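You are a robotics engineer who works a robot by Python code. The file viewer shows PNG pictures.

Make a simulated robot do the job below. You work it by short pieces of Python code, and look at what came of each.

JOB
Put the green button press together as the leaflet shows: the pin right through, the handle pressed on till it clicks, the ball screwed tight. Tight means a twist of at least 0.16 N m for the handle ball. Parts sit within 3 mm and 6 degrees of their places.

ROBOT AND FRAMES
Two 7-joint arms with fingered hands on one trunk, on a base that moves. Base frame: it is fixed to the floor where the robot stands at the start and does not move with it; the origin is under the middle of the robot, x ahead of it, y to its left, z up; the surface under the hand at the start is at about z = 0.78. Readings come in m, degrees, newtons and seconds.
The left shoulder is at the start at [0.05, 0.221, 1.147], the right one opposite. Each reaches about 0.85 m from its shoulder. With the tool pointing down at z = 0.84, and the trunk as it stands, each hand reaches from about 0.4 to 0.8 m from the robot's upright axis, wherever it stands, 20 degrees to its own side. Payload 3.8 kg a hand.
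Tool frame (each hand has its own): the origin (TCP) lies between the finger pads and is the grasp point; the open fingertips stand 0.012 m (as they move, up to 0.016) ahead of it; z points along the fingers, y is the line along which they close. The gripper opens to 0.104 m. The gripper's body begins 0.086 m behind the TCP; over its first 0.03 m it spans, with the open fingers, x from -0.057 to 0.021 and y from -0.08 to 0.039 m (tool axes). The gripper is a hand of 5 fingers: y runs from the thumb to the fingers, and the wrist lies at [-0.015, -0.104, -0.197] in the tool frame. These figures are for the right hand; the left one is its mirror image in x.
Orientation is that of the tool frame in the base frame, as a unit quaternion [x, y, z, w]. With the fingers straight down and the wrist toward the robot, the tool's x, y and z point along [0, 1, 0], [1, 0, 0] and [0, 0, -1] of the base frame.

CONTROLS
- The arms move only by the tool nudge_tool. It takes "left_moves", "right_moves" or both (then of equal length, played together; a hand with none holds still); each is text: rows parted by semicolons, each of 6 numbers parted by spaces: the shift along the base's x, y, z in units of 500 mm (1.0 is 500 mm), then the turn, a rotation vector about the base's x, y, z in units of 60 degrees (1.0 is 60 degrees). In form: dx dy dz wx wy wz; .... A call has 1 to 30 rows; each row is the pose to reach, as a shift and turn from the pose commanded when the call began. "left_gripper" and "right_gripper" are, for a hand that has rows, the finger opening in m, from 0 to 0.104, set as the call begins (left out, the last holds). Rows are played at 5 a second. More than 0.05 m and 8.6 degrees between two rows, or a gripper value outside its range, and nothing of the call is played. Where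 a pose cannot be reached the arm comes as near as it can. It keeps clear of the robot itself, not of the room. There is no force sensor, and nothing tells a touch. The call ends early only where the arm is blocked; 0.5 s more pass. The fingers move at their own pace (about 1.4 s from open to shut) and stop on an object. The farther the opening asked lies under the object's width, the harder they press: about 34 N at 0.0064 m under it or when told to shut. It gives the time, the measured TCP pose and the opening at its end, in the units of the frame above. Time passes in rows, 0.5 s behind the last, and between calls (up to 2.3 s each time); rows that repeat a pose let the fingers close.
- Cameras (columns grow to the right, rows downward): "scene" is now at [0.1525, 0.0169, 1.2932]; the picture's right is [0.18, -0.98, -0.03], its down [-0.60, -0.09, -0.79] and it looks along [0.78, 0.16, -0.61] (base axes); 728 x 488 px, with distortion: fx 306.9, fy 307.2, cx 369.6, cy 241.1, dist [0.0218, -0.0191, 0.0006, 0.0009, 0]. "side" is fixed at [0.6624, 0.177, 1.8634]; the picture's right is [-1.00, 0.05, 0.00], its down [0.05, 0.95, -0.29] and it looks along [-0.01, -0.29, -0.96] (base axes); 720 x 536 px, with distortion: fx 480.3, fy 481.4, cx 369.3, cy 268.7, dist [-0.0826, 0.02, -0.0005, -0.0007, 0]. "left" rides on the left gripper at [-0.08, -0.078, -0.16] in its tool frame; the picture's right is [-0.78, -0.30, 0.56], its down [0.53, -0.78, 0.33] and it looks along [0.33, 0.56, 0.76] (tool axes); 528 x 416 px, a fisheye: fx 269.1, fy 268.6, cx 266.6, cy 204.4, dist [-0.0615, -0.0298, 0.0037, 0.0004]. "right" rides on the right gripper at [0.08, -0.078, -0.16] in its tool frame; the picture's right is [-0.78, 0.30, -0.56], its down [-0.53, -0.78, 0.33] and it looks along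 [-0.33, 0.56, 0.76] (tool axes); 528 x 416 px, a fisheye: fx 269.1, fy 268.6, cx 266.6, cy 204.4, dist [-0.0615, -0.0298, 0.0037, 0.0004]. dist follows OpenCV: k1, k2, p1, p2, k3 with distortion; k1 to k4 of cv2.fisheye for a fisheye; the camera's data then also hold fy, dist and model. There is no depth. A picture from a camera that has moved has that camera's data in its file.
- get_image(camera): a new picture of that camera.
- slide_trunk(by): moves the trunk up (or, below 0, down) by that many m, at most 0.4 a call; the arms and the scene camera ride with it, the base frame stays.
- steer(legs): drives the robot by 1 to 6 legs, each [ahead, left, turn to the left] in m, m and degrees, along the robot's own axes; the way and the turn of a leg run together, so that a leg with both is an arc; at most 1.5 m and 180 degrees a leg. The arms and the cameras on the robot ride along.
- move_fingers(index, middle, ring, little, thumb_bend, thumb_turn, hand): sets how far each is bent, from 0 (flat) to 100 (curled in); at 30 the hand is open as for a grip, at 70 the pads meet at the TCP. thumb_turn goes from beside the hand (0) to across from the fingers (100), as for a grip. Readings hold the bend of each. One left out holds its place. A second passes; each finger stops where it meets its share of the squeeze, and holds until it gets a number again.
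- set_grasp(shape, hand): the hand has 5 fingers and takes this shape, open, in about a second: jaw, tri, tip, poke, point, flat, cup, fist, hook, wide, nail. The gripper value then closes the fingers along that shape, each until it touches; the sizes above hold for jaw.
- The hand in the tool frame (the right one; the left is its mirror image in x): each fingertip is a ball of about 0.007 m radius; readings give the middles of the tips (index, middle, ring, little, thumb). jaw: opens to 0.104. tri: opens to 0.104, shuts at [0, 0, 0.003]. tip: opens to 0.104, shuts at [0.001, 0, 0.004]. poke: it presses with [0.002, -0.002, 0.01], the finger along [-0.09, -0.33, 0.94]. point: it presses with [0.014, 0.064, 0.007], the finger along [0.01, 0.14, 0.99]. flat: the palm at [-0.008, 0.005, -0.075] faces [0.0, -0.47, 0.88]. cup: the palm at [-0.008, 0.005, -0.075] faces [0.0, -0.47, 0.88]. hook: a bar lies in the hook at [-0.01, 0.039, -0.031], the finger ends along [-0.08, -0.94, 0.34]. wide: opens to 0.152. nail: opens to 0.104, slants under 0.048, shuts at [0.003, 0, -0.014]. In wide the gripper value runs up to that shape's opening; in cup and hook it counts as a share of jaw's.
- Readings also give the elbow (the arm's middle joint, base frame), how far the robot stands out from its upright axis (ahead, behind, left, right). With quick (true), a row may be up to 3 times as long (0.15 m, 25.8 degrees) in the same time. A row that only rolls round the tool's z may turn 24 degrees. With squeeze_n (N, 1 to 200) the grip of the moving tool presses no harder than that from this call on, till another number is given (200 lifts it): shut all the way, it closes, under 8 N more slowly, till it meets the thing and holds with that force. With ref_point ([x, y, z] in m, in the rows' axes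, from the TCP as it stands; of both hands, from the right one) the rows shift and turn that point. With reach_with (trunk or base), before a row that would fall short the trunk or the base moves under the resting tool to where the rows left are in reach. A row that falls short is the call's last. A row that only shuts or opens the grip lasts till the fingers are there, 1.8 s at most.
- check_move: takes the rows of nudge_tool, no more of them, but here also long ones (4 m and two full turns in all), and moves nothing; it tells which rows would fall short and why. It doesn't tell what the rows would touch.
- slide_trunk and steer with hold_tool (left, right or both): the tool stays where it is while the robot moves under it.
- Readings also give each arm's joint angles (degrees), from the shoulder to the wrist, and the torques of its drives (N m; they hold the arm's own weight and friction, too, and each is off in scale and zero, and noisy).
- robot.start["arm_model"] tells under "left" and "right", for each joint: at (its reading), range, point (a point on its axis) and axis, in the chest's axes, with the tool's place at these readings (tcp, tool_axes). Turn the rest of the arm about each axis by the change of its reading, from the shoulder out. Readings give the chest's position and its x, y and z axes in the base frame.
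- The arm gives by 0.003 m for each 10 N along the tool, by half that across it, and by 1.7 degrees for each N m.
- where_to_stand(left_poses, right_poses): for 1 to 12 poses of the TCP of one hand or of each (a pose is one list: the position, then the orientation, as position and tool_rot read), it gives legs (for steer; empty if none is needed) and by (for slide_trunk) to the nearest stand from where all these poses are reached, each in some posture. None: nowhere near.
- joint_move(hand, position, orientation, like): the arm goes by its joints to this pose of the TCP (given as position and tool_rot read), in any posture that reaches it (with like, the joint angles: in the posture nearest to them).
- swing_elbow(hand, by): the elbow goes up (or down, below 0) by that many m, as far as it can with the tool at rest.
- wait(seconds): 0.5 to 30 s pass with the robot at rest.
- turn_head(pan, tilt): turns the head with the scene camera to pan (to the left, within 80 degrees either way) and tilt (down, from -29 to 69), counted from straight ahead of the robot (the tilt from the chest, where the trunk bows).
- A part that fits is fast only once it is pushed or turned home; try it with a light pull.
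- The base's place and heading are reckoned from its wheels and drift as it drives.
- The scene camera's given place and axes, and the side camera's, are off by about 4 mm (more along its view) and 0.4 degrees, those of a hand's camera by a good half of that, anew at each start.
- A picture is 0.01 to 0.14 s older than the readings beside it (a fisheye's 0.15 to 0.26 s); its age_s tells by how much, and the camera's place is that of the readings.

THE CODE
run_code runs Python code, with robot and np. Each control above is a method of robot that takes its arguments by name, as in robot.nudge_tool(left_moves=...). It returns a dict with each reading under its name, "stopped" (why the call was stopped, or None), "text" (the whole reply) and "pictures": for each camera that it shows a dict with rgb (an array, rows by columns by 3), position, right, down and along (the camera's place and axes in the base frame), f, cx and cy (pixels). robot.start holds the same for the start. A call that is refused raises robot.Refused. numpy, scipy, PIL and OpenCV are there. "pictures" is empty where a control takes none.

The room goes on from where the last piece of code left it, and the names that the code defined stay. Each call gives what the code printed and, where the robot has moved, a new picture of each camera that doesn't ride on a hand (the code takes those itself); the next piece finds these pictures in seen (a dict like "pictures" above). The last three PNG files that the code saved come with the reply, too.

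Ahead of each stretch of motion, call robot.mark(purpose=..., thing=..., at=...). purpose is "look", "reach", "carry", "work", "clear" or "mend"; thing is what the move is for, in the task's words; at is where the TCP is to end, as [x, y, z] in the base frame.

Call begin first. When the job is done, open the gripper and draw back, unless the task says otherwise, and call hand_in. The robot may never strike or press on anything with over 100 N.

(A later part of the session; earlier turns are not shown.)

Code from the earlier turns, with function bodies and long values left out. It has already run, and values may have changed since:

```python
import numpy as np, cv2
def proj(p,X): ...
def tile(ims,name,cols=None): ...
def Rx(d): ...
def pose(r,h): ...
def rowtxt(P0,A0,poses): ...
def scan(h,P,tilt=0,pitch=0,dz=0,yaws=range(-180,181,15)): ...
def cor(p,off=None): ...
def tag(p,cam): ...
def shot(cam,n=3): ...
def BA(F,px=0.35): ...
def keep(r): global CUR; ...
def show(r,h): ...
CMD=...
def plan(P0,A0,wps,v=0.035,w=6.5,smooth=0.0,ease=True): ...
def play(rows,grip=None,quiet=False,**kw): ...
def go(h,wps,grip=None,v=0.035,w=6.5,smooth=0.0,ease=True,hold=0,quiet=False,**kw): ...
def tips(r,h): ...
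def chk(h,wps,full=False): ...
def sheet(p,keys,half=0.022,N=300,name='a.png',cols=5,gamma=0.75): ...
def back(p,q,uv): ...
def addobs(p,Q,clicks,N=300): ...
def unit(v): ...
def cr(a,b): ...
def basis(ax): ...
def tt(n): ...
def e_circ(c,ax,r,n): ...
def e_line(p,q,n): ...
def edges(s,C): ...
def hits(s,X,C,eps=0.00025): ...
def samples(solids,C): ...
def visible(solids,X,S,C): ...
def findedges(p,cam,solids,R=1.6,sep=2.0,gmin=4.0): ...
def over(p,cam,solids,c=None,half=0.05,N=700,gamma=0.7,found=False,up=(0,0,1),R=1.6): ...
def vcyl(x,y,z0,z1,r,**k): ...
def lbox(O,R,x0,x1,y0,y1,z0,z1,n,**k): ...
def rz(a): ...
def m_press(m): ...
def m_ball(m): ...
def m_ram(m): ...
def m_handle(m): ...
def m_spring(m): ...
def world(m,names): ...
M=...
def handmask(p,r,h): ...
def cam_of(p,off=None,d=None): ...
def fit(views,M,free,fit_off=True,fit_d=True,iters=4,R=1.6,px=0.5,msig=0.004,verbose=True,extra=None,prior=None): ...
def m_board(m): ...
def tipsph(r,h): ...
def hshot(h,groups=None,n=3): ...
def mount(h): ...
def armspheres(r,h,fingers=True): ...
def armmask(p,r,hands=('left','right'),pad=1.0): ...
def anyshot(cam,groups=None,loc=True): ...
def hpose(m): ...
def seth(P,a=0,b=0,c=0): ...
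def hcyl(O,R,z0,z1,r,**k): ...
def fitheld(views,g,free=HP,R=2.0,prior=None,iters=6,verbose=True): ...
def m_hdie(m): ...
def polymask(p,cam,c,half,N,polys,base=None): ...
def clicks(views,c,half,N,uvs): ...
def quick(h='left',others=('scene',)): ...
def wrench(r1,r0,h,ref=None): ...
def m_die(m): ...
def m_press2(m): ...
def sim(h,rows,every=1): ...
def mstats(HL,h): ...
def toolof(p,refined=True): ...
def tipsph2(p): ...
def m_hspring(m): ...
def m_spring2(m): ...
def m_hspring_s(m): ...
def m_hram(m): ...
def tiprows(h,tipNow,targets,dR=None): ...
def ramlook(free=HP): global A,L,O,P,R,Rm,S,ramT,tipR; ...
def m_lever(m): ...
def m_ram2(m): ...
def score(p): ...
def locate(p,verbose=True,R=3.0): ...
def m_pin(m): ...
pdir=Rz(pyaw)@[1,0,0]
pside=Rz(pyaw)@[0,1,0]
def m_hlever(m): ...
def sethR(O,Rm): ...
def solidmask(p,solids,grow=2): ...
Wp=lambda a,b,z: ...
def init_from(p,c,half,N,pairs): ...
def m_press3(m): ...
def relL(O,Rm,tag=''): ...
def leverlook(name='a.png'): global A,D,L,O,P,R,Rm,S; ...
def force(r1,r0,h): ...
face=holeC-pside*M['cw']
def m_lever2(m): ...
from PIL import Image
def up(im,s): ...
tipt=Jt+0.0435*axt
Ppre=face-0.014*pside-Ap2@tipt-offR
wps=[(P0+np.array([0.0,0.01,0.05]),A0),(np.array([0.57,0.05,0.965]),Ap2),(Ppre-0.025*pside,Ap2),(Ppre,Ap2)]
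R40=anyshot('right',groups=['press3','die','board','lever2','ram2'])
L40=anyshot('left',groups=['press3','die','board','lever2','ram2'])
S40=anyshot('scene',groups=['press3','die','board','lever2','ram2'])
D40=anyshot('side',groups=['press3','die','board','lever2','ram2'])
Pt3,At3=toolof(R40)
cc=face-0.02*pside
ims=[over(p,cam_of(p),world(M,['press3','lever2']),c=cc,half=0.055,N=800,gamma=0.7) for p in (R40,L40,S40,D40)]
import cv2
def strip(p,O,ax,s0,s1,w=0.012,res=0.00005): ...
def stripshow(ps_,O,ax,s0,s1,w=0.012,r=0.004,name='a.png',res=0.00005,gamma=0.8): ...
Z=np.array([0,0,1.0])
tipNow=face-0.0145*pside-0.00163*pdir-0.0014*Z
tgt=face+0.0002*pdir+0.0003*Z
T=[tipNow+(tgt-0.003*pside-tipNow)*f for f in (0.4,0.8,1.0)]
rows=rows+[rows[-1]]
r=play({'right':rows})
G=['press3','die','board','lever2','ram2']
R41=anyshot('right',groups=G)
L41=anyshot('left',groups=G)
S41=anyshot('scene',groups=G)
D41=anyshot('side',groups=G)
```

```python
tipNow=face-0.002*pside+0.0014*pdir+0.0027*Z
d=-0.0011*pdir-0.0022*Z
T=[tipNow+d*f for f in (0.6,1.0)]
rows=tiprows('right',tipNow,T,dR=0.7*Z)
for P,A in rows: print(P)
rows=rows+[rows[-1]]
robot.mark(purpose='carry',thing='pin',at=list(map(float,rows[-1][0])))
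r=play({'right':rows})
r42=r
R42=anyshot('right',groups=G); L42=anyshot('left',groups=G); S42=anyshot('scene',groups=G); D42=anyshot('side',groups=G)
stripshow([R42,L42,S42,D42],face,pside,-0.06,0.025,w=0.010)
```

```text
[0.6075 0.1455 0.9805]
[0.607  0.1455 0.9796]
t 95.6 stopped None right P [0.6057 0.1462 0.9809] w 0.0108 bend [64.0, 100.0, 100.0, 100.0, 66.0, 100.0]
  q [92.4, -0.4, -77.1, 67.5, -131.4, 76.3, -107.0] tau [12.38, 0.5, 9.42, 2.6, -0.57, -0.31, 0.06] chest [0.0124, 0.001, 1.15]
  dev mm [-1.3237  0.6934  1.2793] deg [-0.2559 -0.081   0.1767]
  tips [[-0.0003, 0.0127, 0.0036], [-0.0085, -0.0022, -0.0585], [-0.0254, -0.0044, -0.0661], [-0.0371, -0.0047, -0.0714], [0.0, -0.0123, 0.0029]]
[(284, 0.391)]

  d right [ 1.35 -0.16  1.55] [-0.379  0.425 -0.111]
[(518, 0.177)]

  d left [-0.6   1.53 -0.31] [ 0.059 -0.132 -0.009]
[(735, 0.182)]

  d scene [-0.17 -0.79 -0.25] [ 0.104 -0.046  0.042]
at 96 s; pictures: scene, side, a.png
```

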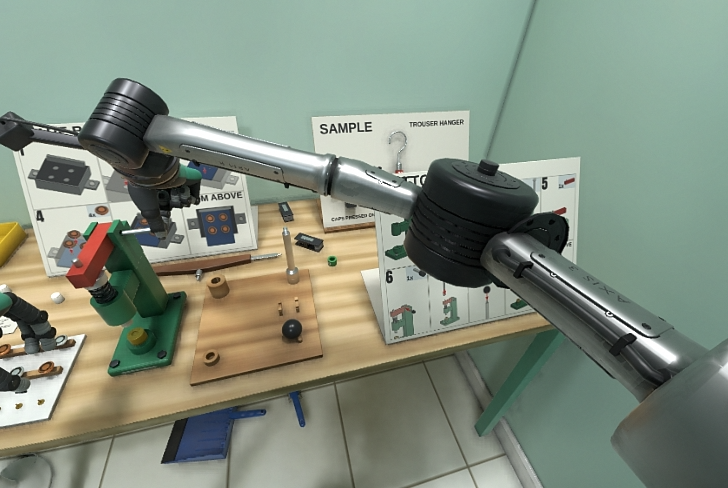

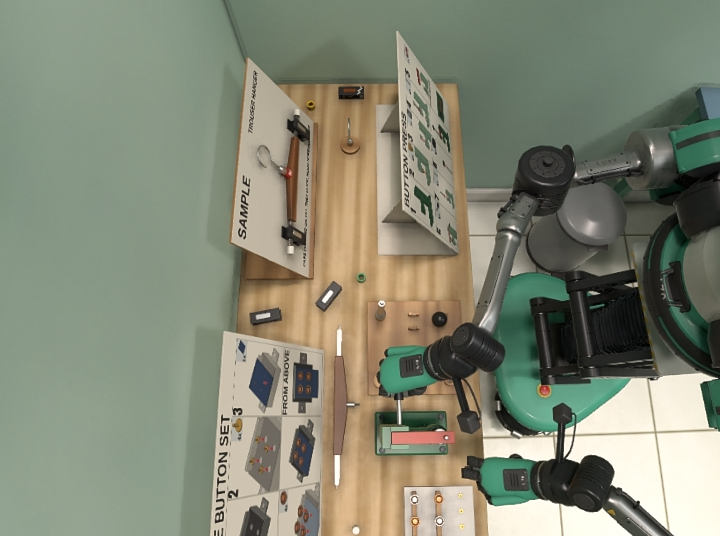

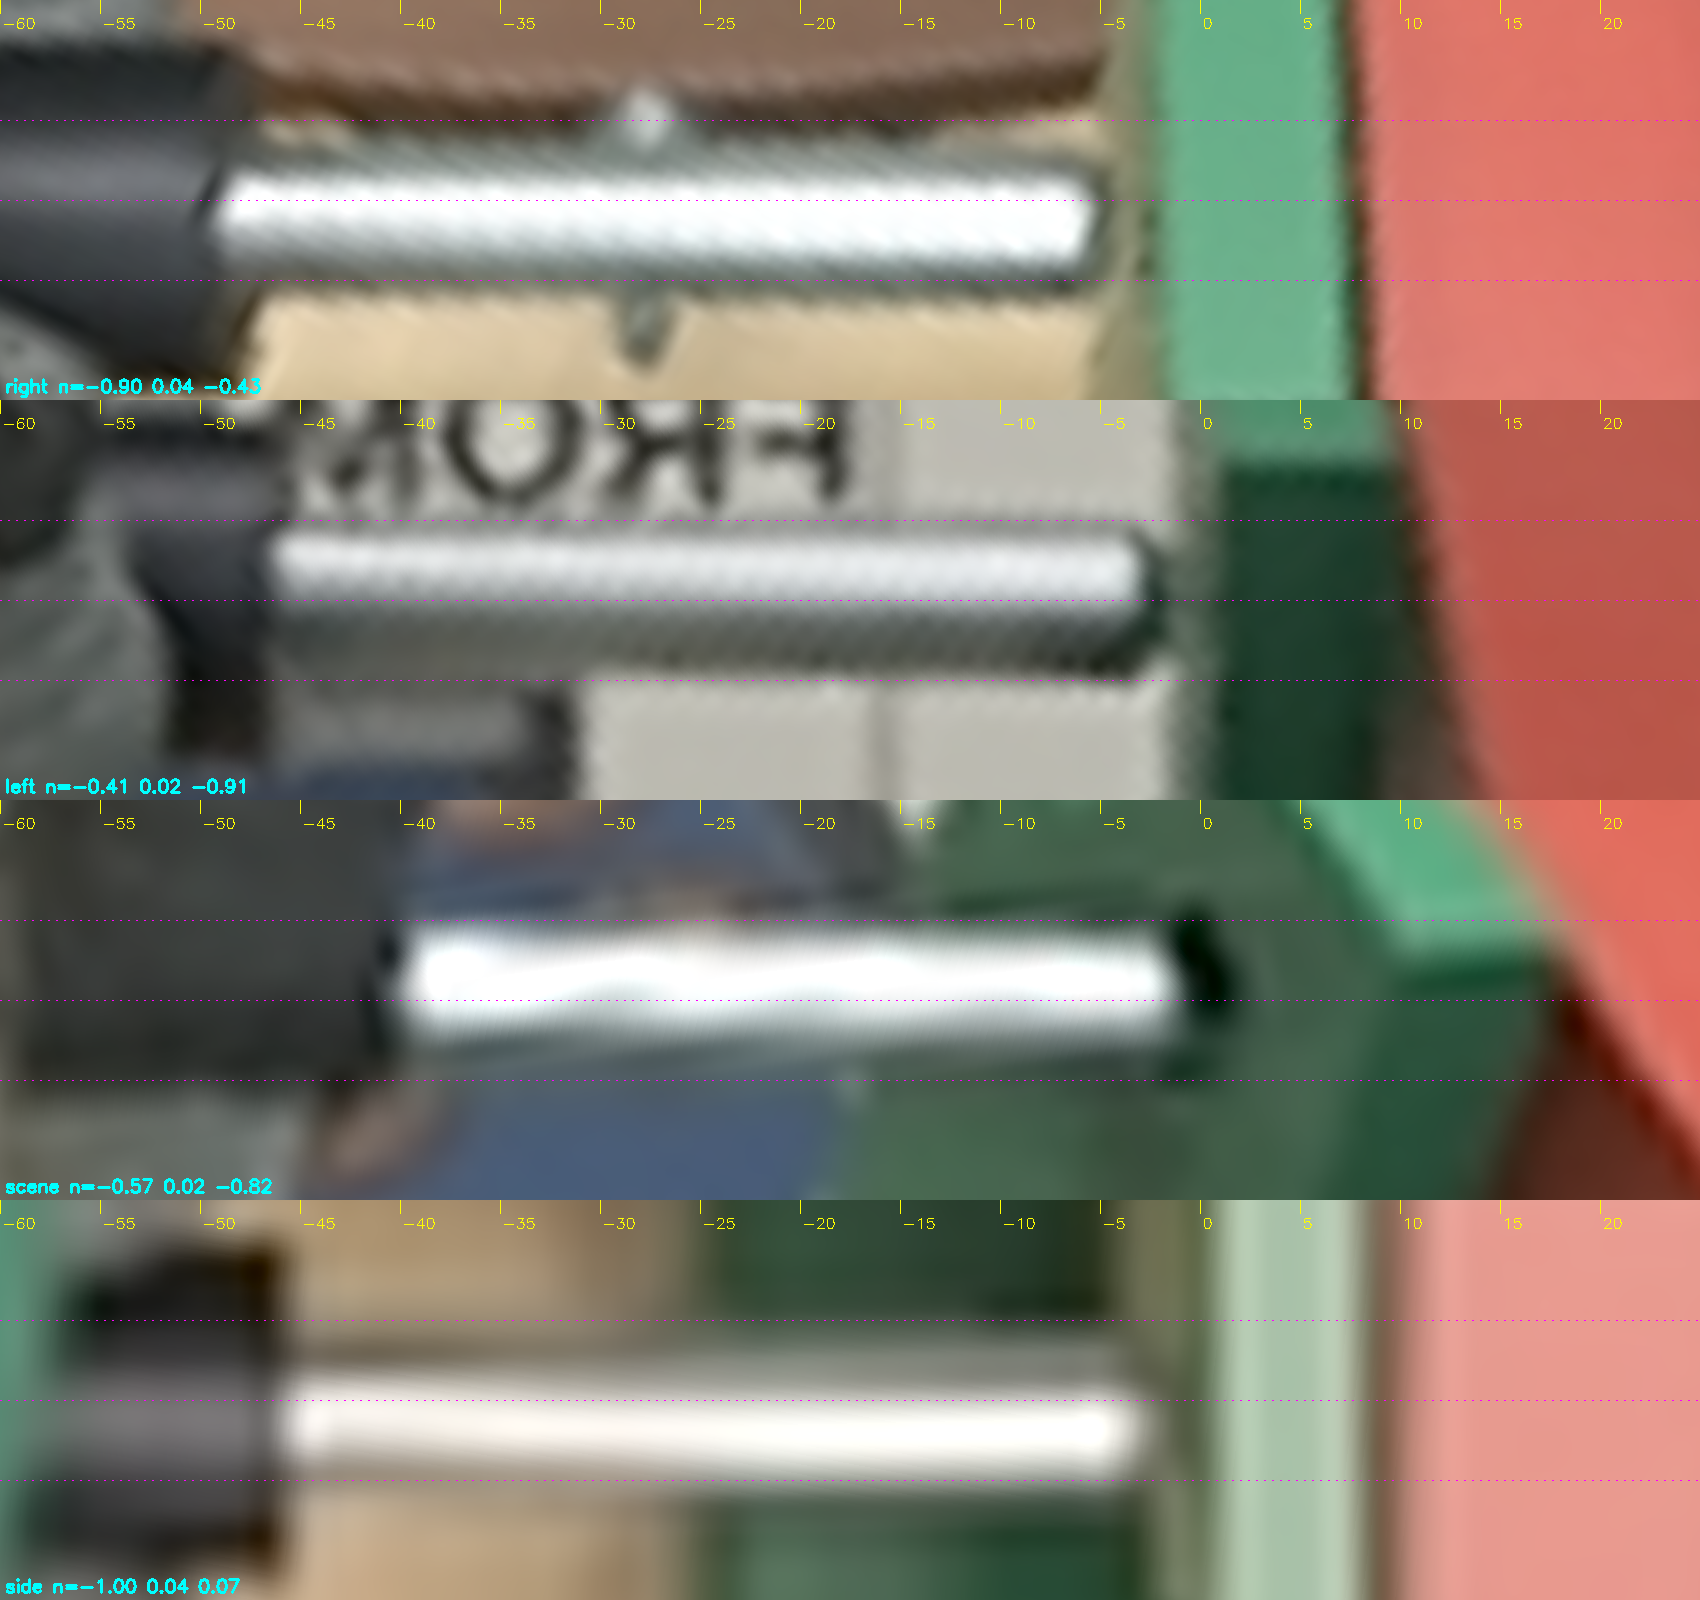

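```python
R42['d']=R41['d'].copy()
locate(R42)
print(R42['d'])
stripshow([R42,R40],face,pside,-0.06,0.025,w=0.010)
```

```text
[(406, 0.189)]

  d right [-2.13 -3.79  1.6 ] [ 0.117 -0.096 -0.078]
  tool(img) [608.9294 147.7117 977.3655]  -cmd [ 1.9058  2.2051 -2.2552] [-0.2499 -0.1706 -0.0214]  read-cmd [-1.3237  0.6934  1.2793]
[-0.0021 -0.0038  0.0016  0.002  -0.0017 -0.0014]
at 96 s; pictures: a.png
```

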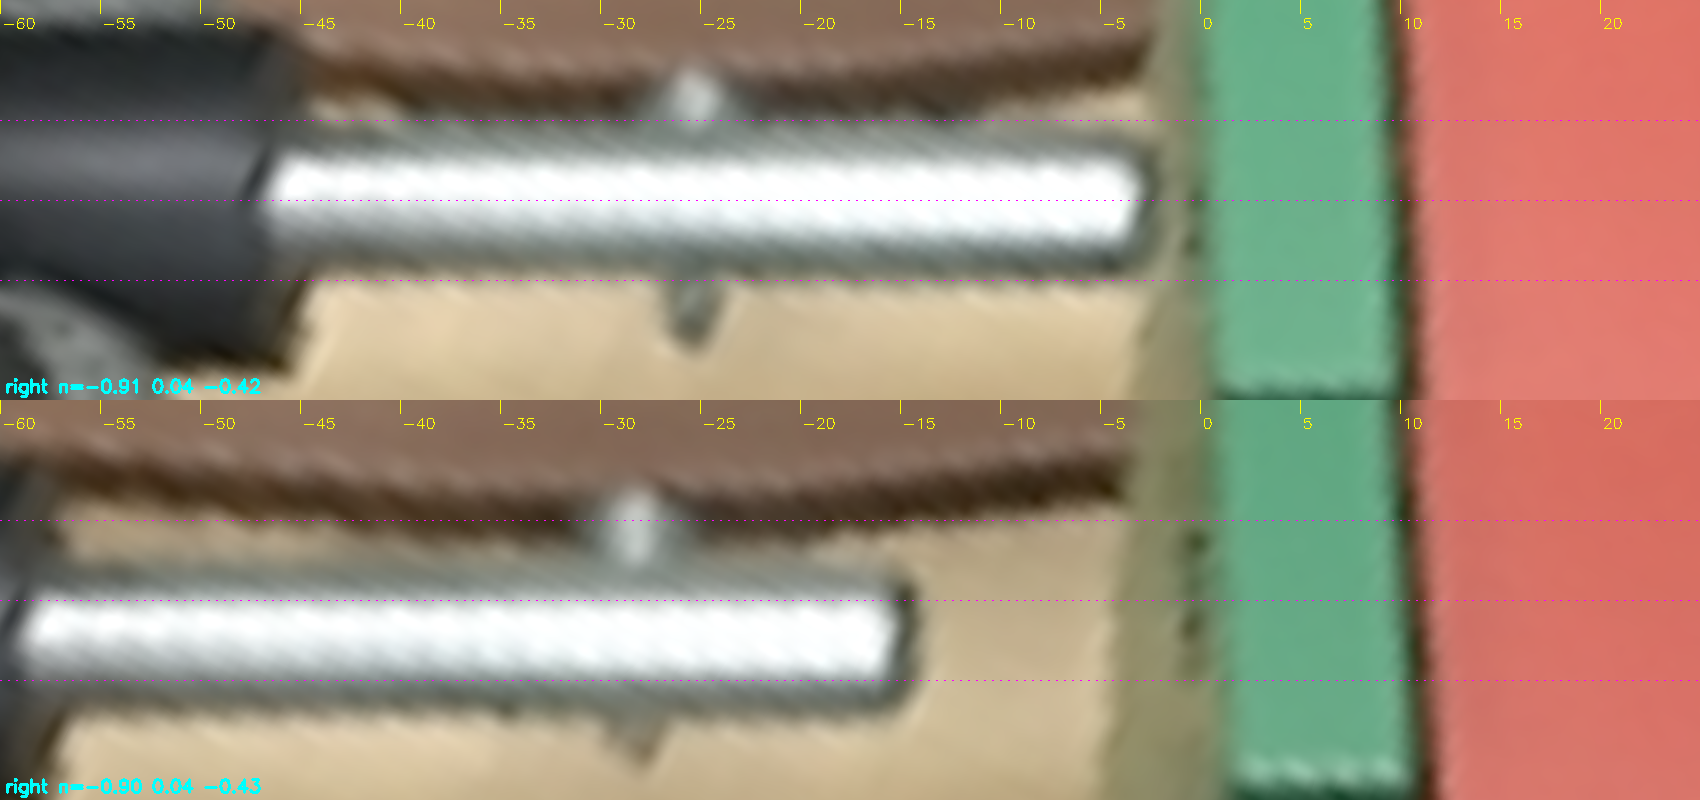

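```python
P0,A0=CMD['right']; Pin0=P0.copy(); Ain=A0.copy()
rows=[(P0+pside*s,A0) for s in (0.0015,0.003,0.0045,0.0065,0.0085)]
robot.mark(purpose='work',thing='pin',at=list(map(float,P0+pside*0.046)))
r=play({'right':rows})
r43=r
print(force(r43,r42,'right'))
def four(tag=None):
    R=anyshot('right',groups=G,loc=False); locate(R)
    L=anyshot('left',groups=G); S=anyshot('scene',groups=G); D=anyshot('side',groups=G)
    return R,L,S,D
V43=four()
stripshow(V43,face,pside,-0.055,0.03,w=0.010)
```

```text
t 97.2 stopped None right P [0.6071 0.1551 0.9802] w 0.0108 bend [65.0, 100.0, 100.0, 100.0, 66.0, 100.0]
  q [94.3, -2.3, -80.2, 64.2, -128.8, 73.9, -106.4] tau [11.59, 0.99, 9.67, 1.03, -0.59, -0.23, 0.05] chest [0.0128, -0.0008, 1.1524]
  dev mm [-0.2845  1.1011  0.5793] deg [-0.2534  0.0802  0.1932]
  tips [[0.0018, 0.0132, 0.0037], [-0.0085, -0.0022, -0.0585], [-0.0254, -0.0044, -0.0661], [-0.0371, -0.0047, -0.0714], [-0.0007, -0.0151, 0.0028]]
[-1.4918  0.0528  1.867 ]
[(432, 0.232)]

  d right [-2.26 -1.49  1.75] [-0.038  0.006  0.012]
  tool(img) [610.3257 157.2237 975.6735]  -cmd [ 2.9412  3.2247 -3.9473] [-0.2135 -0.1081  0.1453]  read-cmd [-0.2845  1.1011  0.5793]
[(499, 0.153)]

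  d left [-0.69  1.73 -0.33] [ 0.044 -0.142 -0.014]
[(733, 0.171)]

  d scene [-0.1  -0.96 -0.5 ] [ 0.117 -0.047  0.038]
at 97 s; pictures: scene, side, a.png
```

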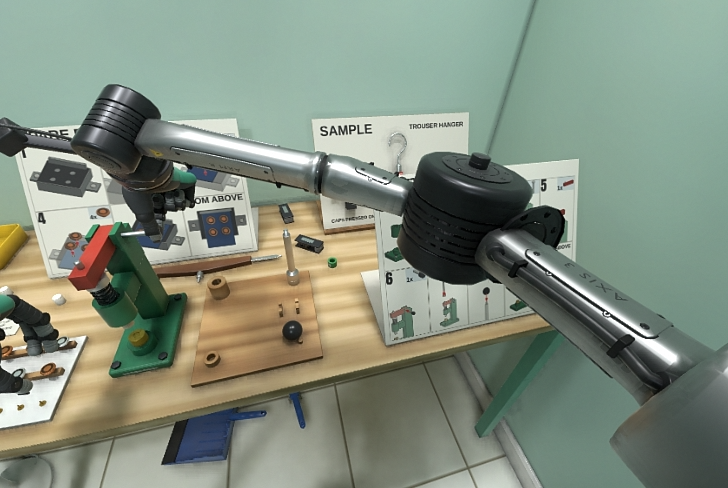

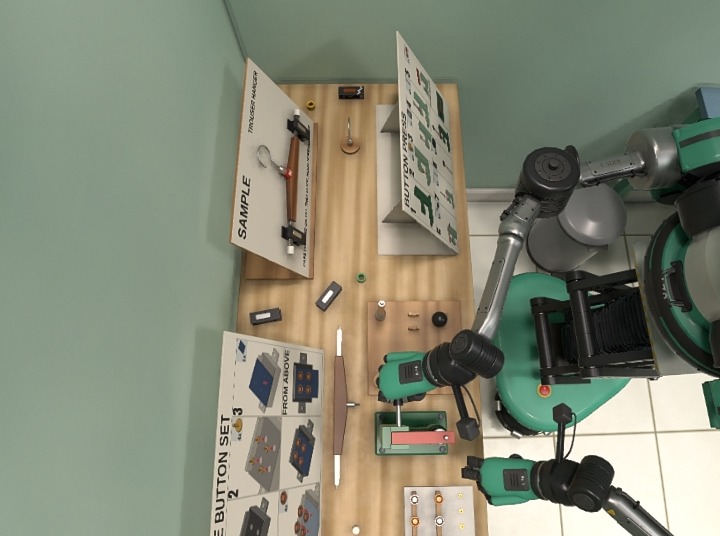

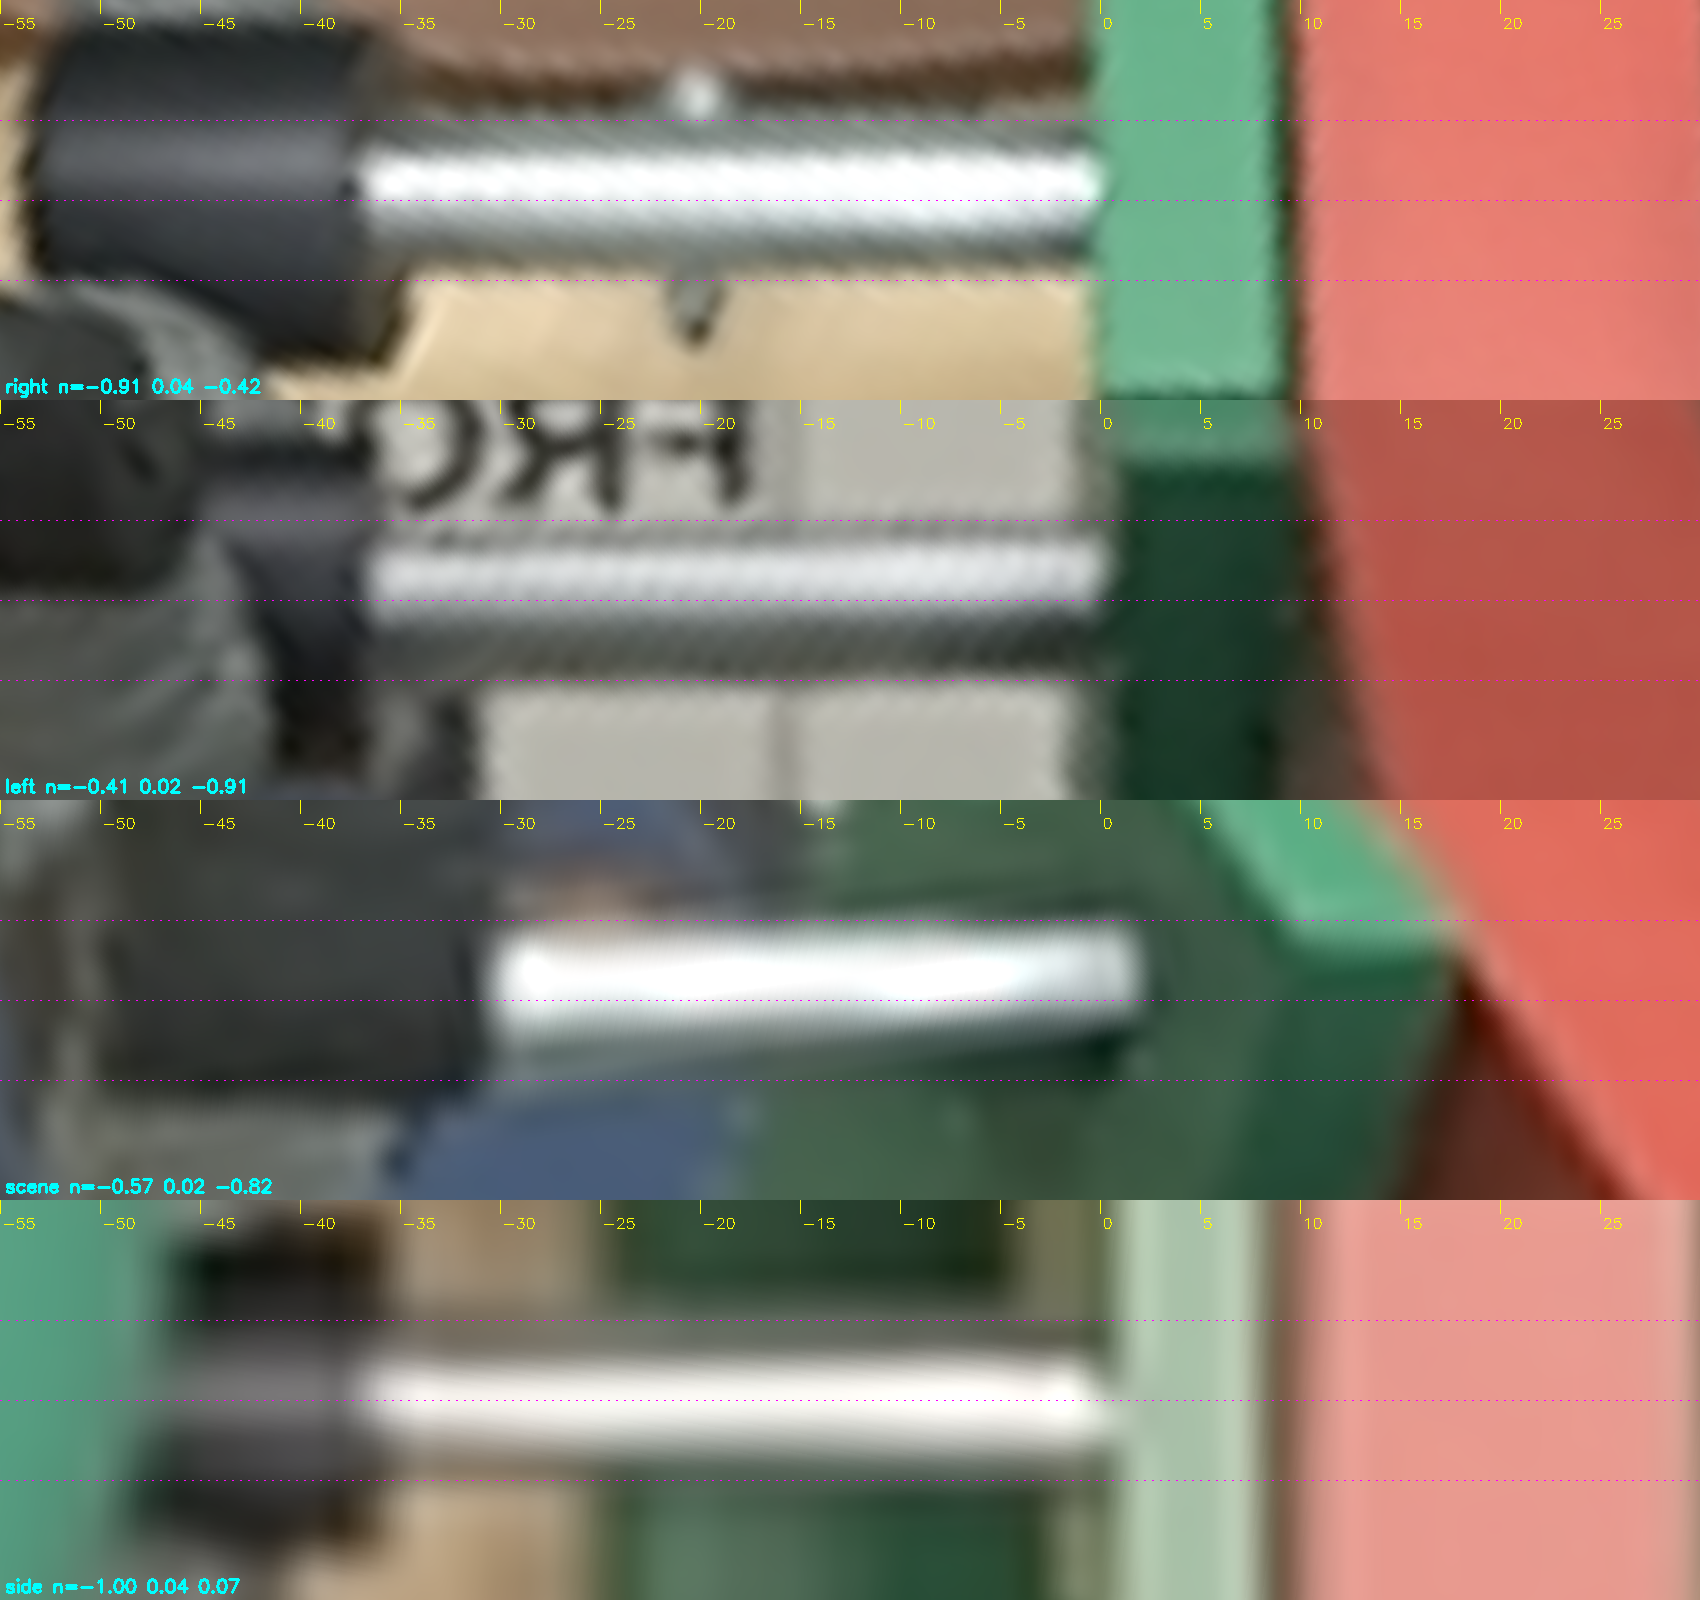

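```python
P0,A0=CMD['right']
rows=[(P0+pside*s,A0) for s in (0.0015,0.0035,0.006,0.009,0.012,0.015)]
r=play({'right':rows})
r44=r
print(force(r44,r43,'right'))
V44=four()
stripshow(V44,face,pside,-0.045,0.045,w=0.010)
```

```text
t 98.9 stopped None right P [0.6076 0.1708 0.9808] w 0.0108 bend [65.0, 100.0, 100.0, 100.0, 65.0, 100.0]
  q [99.9, -4.9, -87.4, 60.8, -121.5, 70.2, -103.9] tau [12.33, 0.5, 9.26, -0.67, -0.47, -0.18, 0.03] chest [0.0125, -0.0009, 1.1497]
  dev mm [-0.4213  1.8146  1.1793] deg [-0.2532  0.0967  0.032 ]
  tips [[0.0018, 0.0132, 0.0037], [-0.0085, -0.0022, -0.0585], [-0.0254, -0.0044, -0.0661], [-0.0371, -0.0047, -0.0714], [-0.0007, -0.0151, 0.0028]]
[-0.2276  0.2889  0.1655]
[(306, 0.277)]

  d right [-3.86 -1.65  1.69] [-0.    -0.068  0.048]
  tool(img) [610.0712 172.1487 975.6773]  -cmd [ 2.0499  3.1633 -3.9434] [-0.2698 -0.1556  0.0733]  read-cmd [-0.4213  1.8146  1.1793]
[(501, 0.186)]

  d left [-0.88  1.58 -0.09] [ 0.058 -0.137 -0.008]
[(708, 0.187)]

  d scene [-0.16 -0.88 -0.16] [ 0.1   -0.037  0.053]
at 99 s; pictures: scene, side, a.png
```

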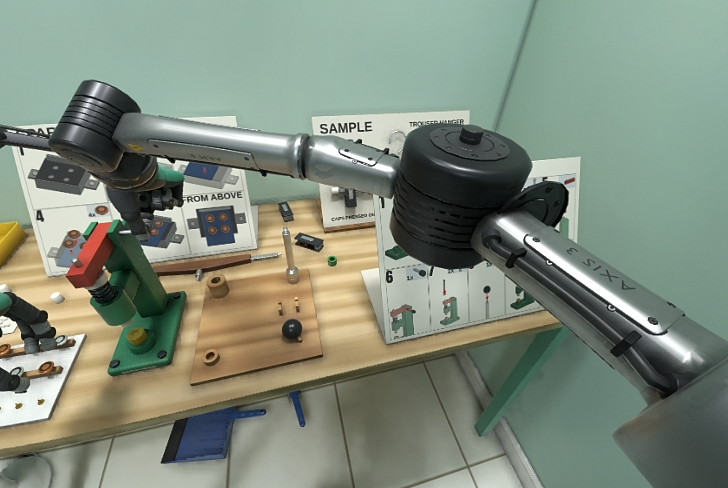

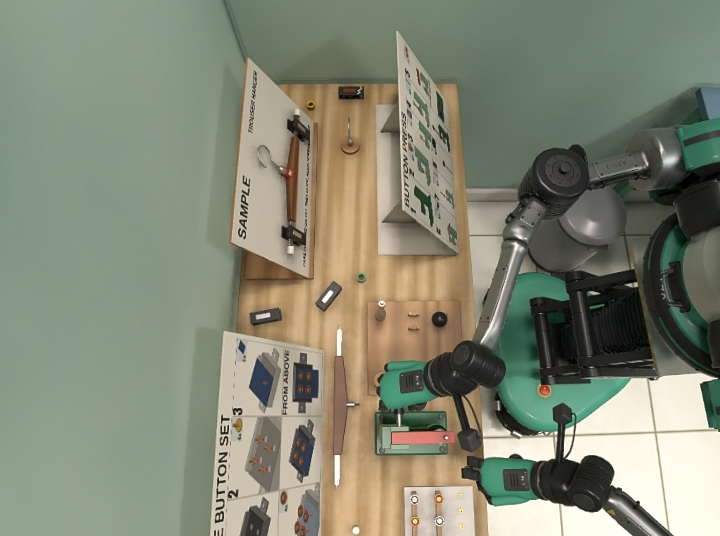

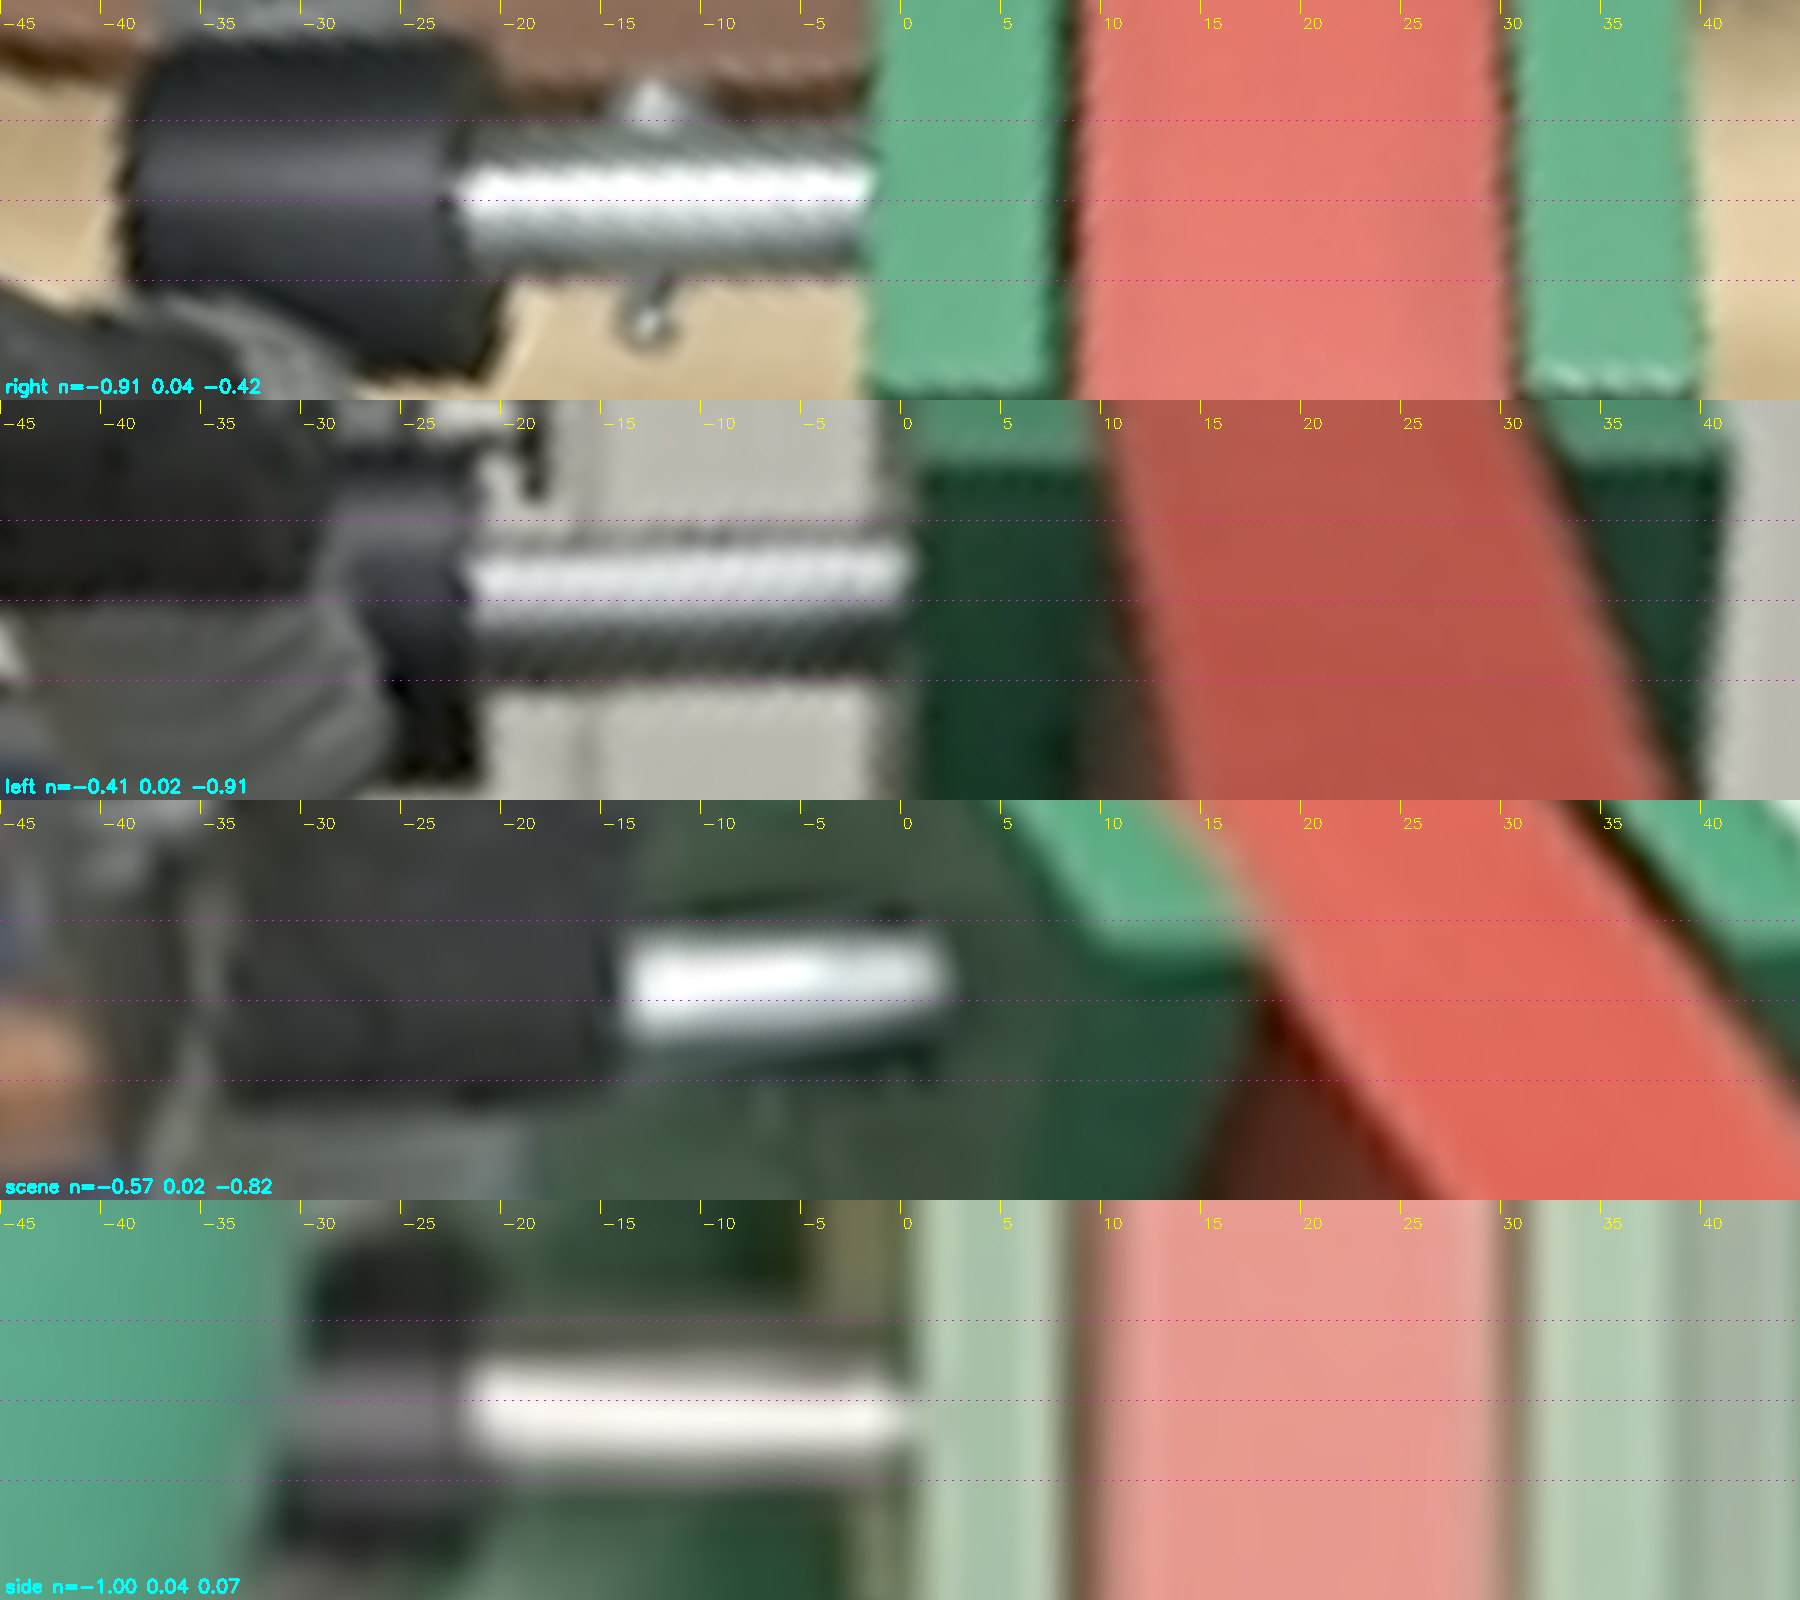

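```python
P0,A0=CMD['right']
rows=[(P0+pside*s+Z*0.0004*min(1,s/0.004),A0) for s in (0.002,0.0045,0.007,0.0095,0.012,0.0145)]
r=play({'right':rows})
r45=r
print(force(r45,r44,'right'))
V45=four()
stripshow(V45,face,pside,-0.035,0.055,w=0.010)
```

```text
t 100.5 stopped None right P [0.6088 0.185  0.9806] w 0.0108 bend [65.0, 100.0, 100.0, 100.0, 65.0, 100.0]
  q [100.0, -8.3, -87.4, 56.5, -121.2, 69.7, -104.7] tau [11.79, 1.2, 8.84, 0.66, -0.49, -0.21, 0.03] chest [0.0124, -0.0007, 1.1497]
  dev mm [0.1631 1.5277 0.5793] deg [-0.2534  0.0802  0.1932]
  tips [[0.0018, 0.0132, 0.0037], [-0.0085, -0.0022, -0.0585], [-0.0254, -0.0044, -0.0661], [-0.0371, -0.0047, -0.0714], [-0.0007, -0.0151, 0.0028]]
[ 0.0739 -0.2025  0.5132]
[(359, 0.299)]

  d right [-2.02 -2.1   2.63] [ 0.119 -0.034  0.131]
  tool(img) [611.8014 186.3225 975.0663]  -cmd [ 3.1645  2.8501 -4.9545] [-0.2769 -0.0251  0.1412]  read-cmd [0.1631 1.5277 0.5793]
[(520, 0.182)]

  d left [-0.6   1.4  -0.29] [ 0.049 -0.153 -0.038]
[(664, 0.194)]

  d scene [ 0.03 -0.79 -0.16] [ 0.108 -0.033  0.021]
at 101 s; pictures: scene, side, a.png
```

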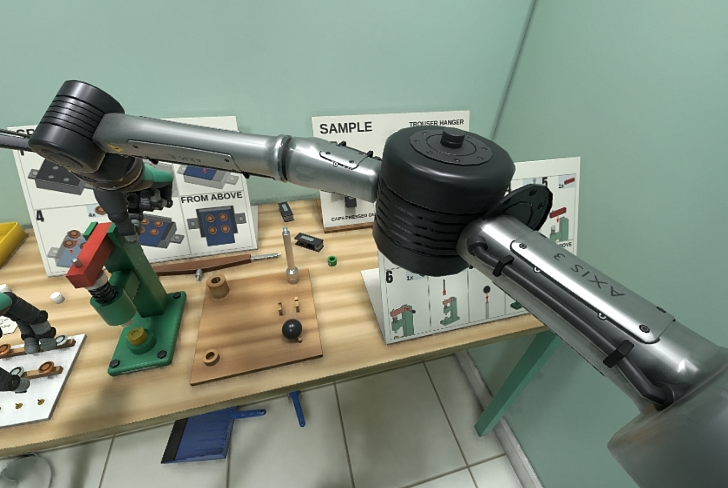

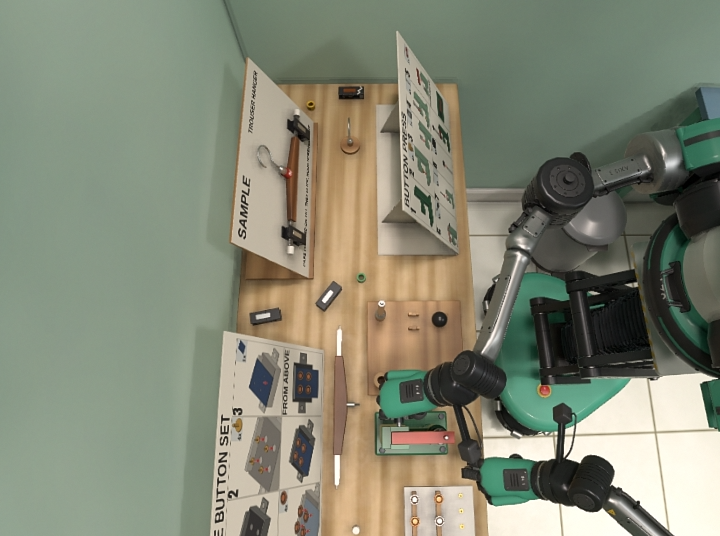

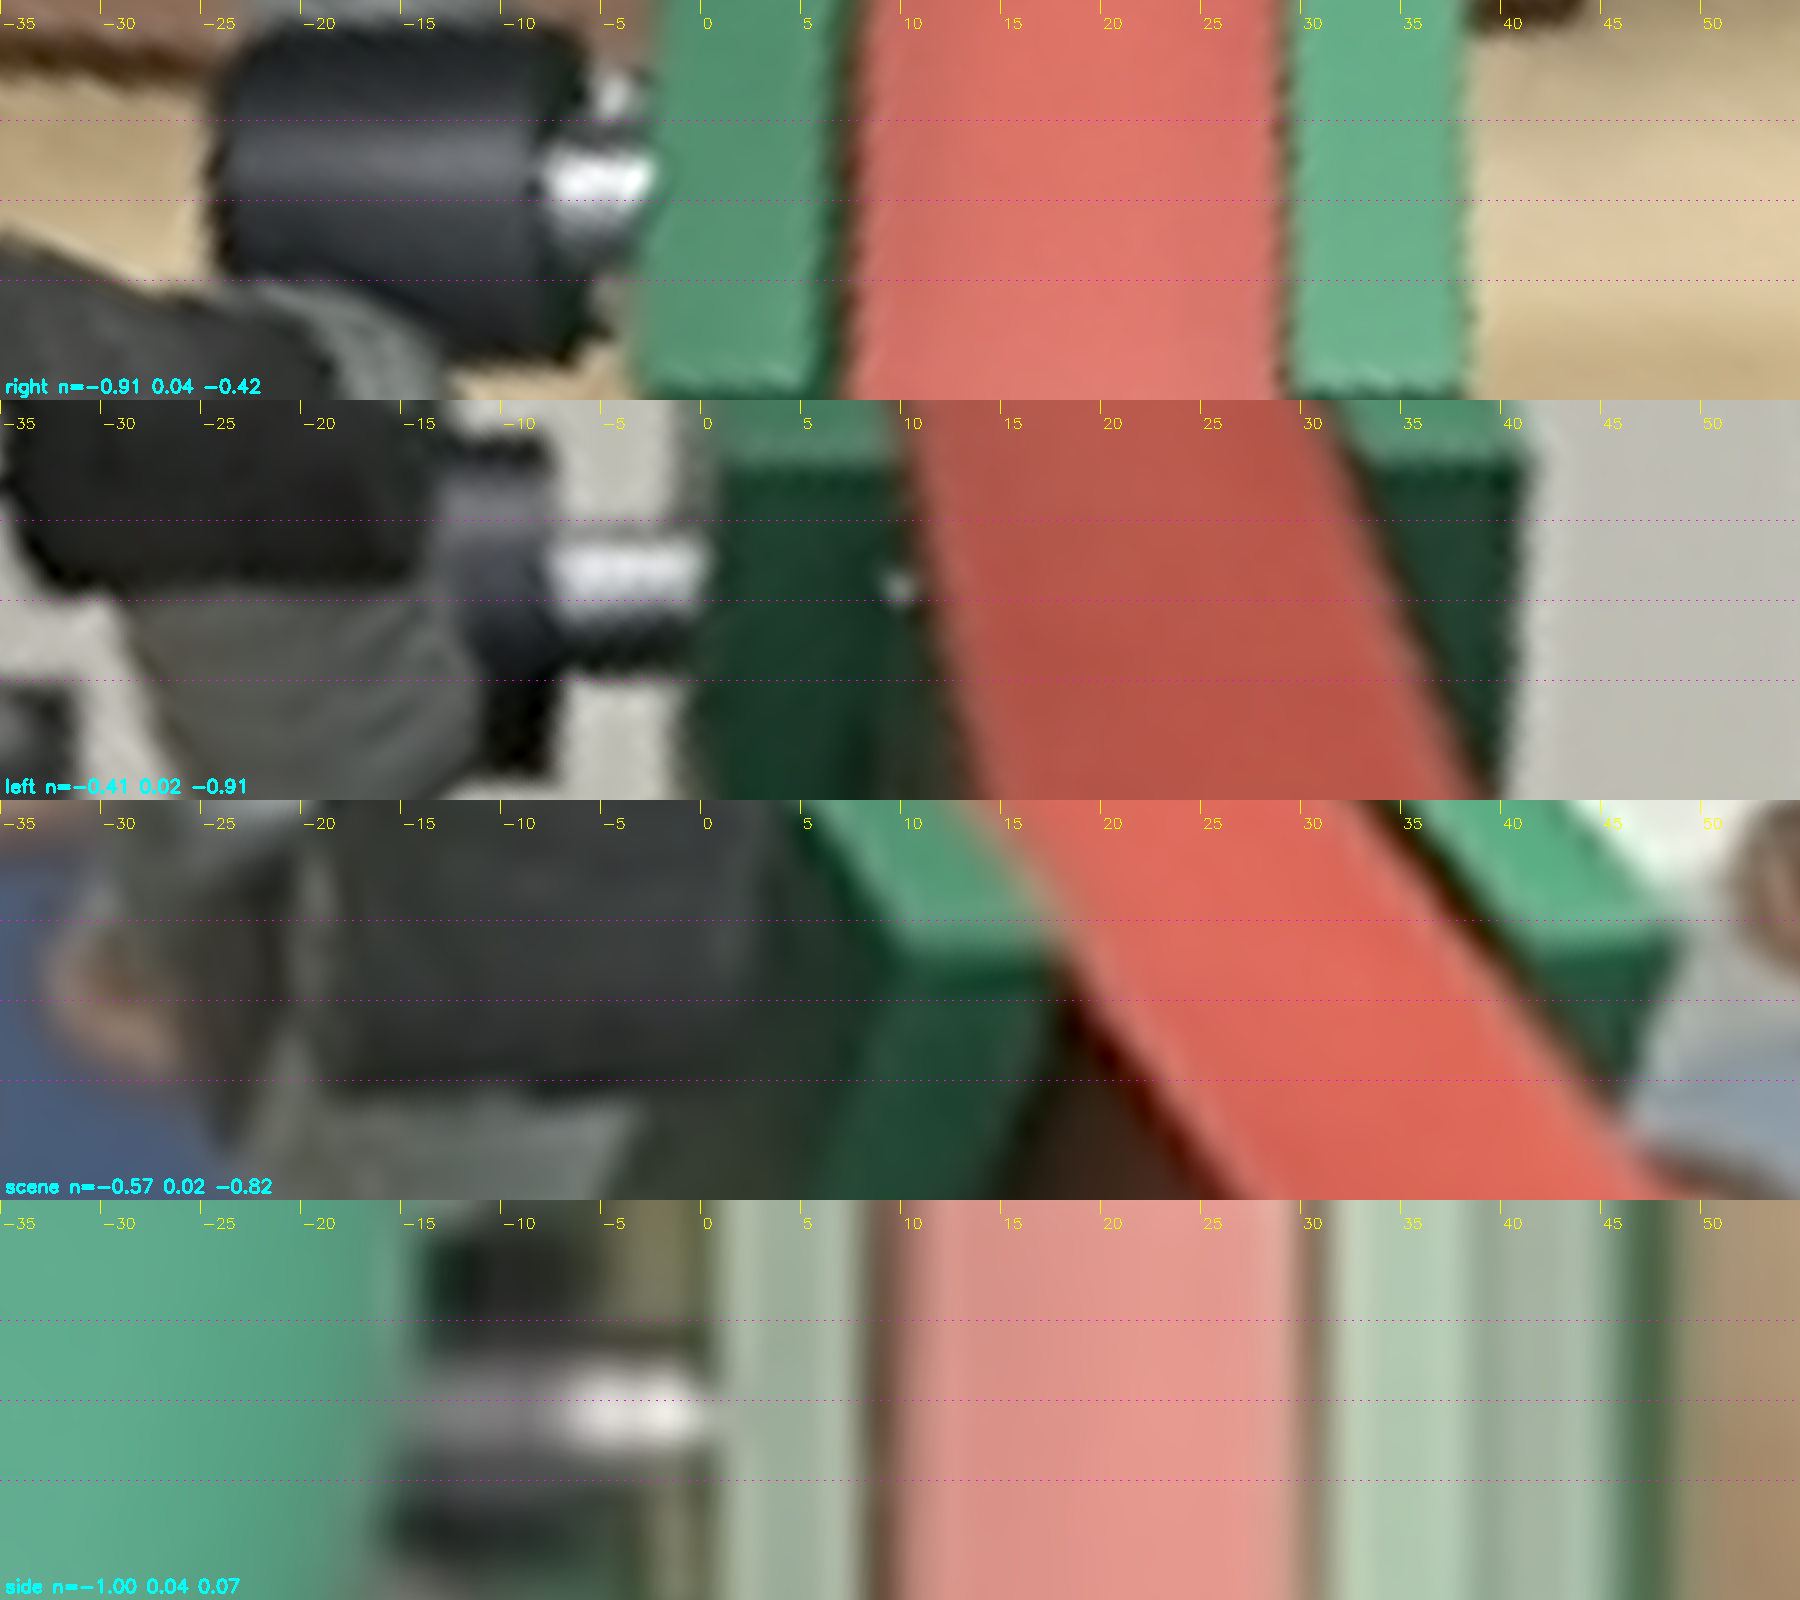

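```python
P0,A0=CMD['right']
rows=[(P0+pside*s,A0) for s in (0.002,0.004,0.006,0.0078,0.009)]
r=play({'right':rows})
r46=r
print(force(r46,r45,'right'))
V46=four()
stripshow(V46,face,pside,-0.03,0.06,w=0.010)
```

```text
t 101.7 stopped None right P [0.6102 0.192  0.9806] w 0.0108 bend [65.0, 100.0, 100.0, 100.0, 65.0, 100.0]
  q [100.1, -10.3, -87.4, 53.7, -121.0, 69.4, -105.4] tau [12.12, 0.18, 9.16, 0.49, -0.38, -0.76, 0.14] chest [0.0116, -0.002, 1.1508]
  dev mm [ 1.1811 -0.4642  0.5793] deg [-0.3347  0.0338 -0.1376]
  tips [[0.001, 0.012, 0.0039], [-0.0085, -0.0022, -0.0585], [-0.0254, -0.0044, -0.0661], [-0.0371, -0.0047, -0.0714], [-0.0007, -0.0151, 0.0028]]
[-1.1147 -2.5232  0.1337]
[(325, 0.214)]

  d right [-3.79 -1.01  3.46] [ 0.032  0.015 -0.002]
  tool(img) [612.0706 192.8769 975.7171]  -cmd [ 3.0516  0.4127 -4.3037] [-0.3156 -0.0762 -0.1017]  read-cmd [ 1.1811 -0.4642  0.5793]
[(522, 0.174)]

  d left [-1.13  0.35 -1.15] [ 0.03  -0.112 -0.061]
[(659, 0.196)]

  d scene [-0.2  -0.69 -0.31] [ 0.095 -0.034  0.025]
at 102 s; pictures: scene, side, a.png
```

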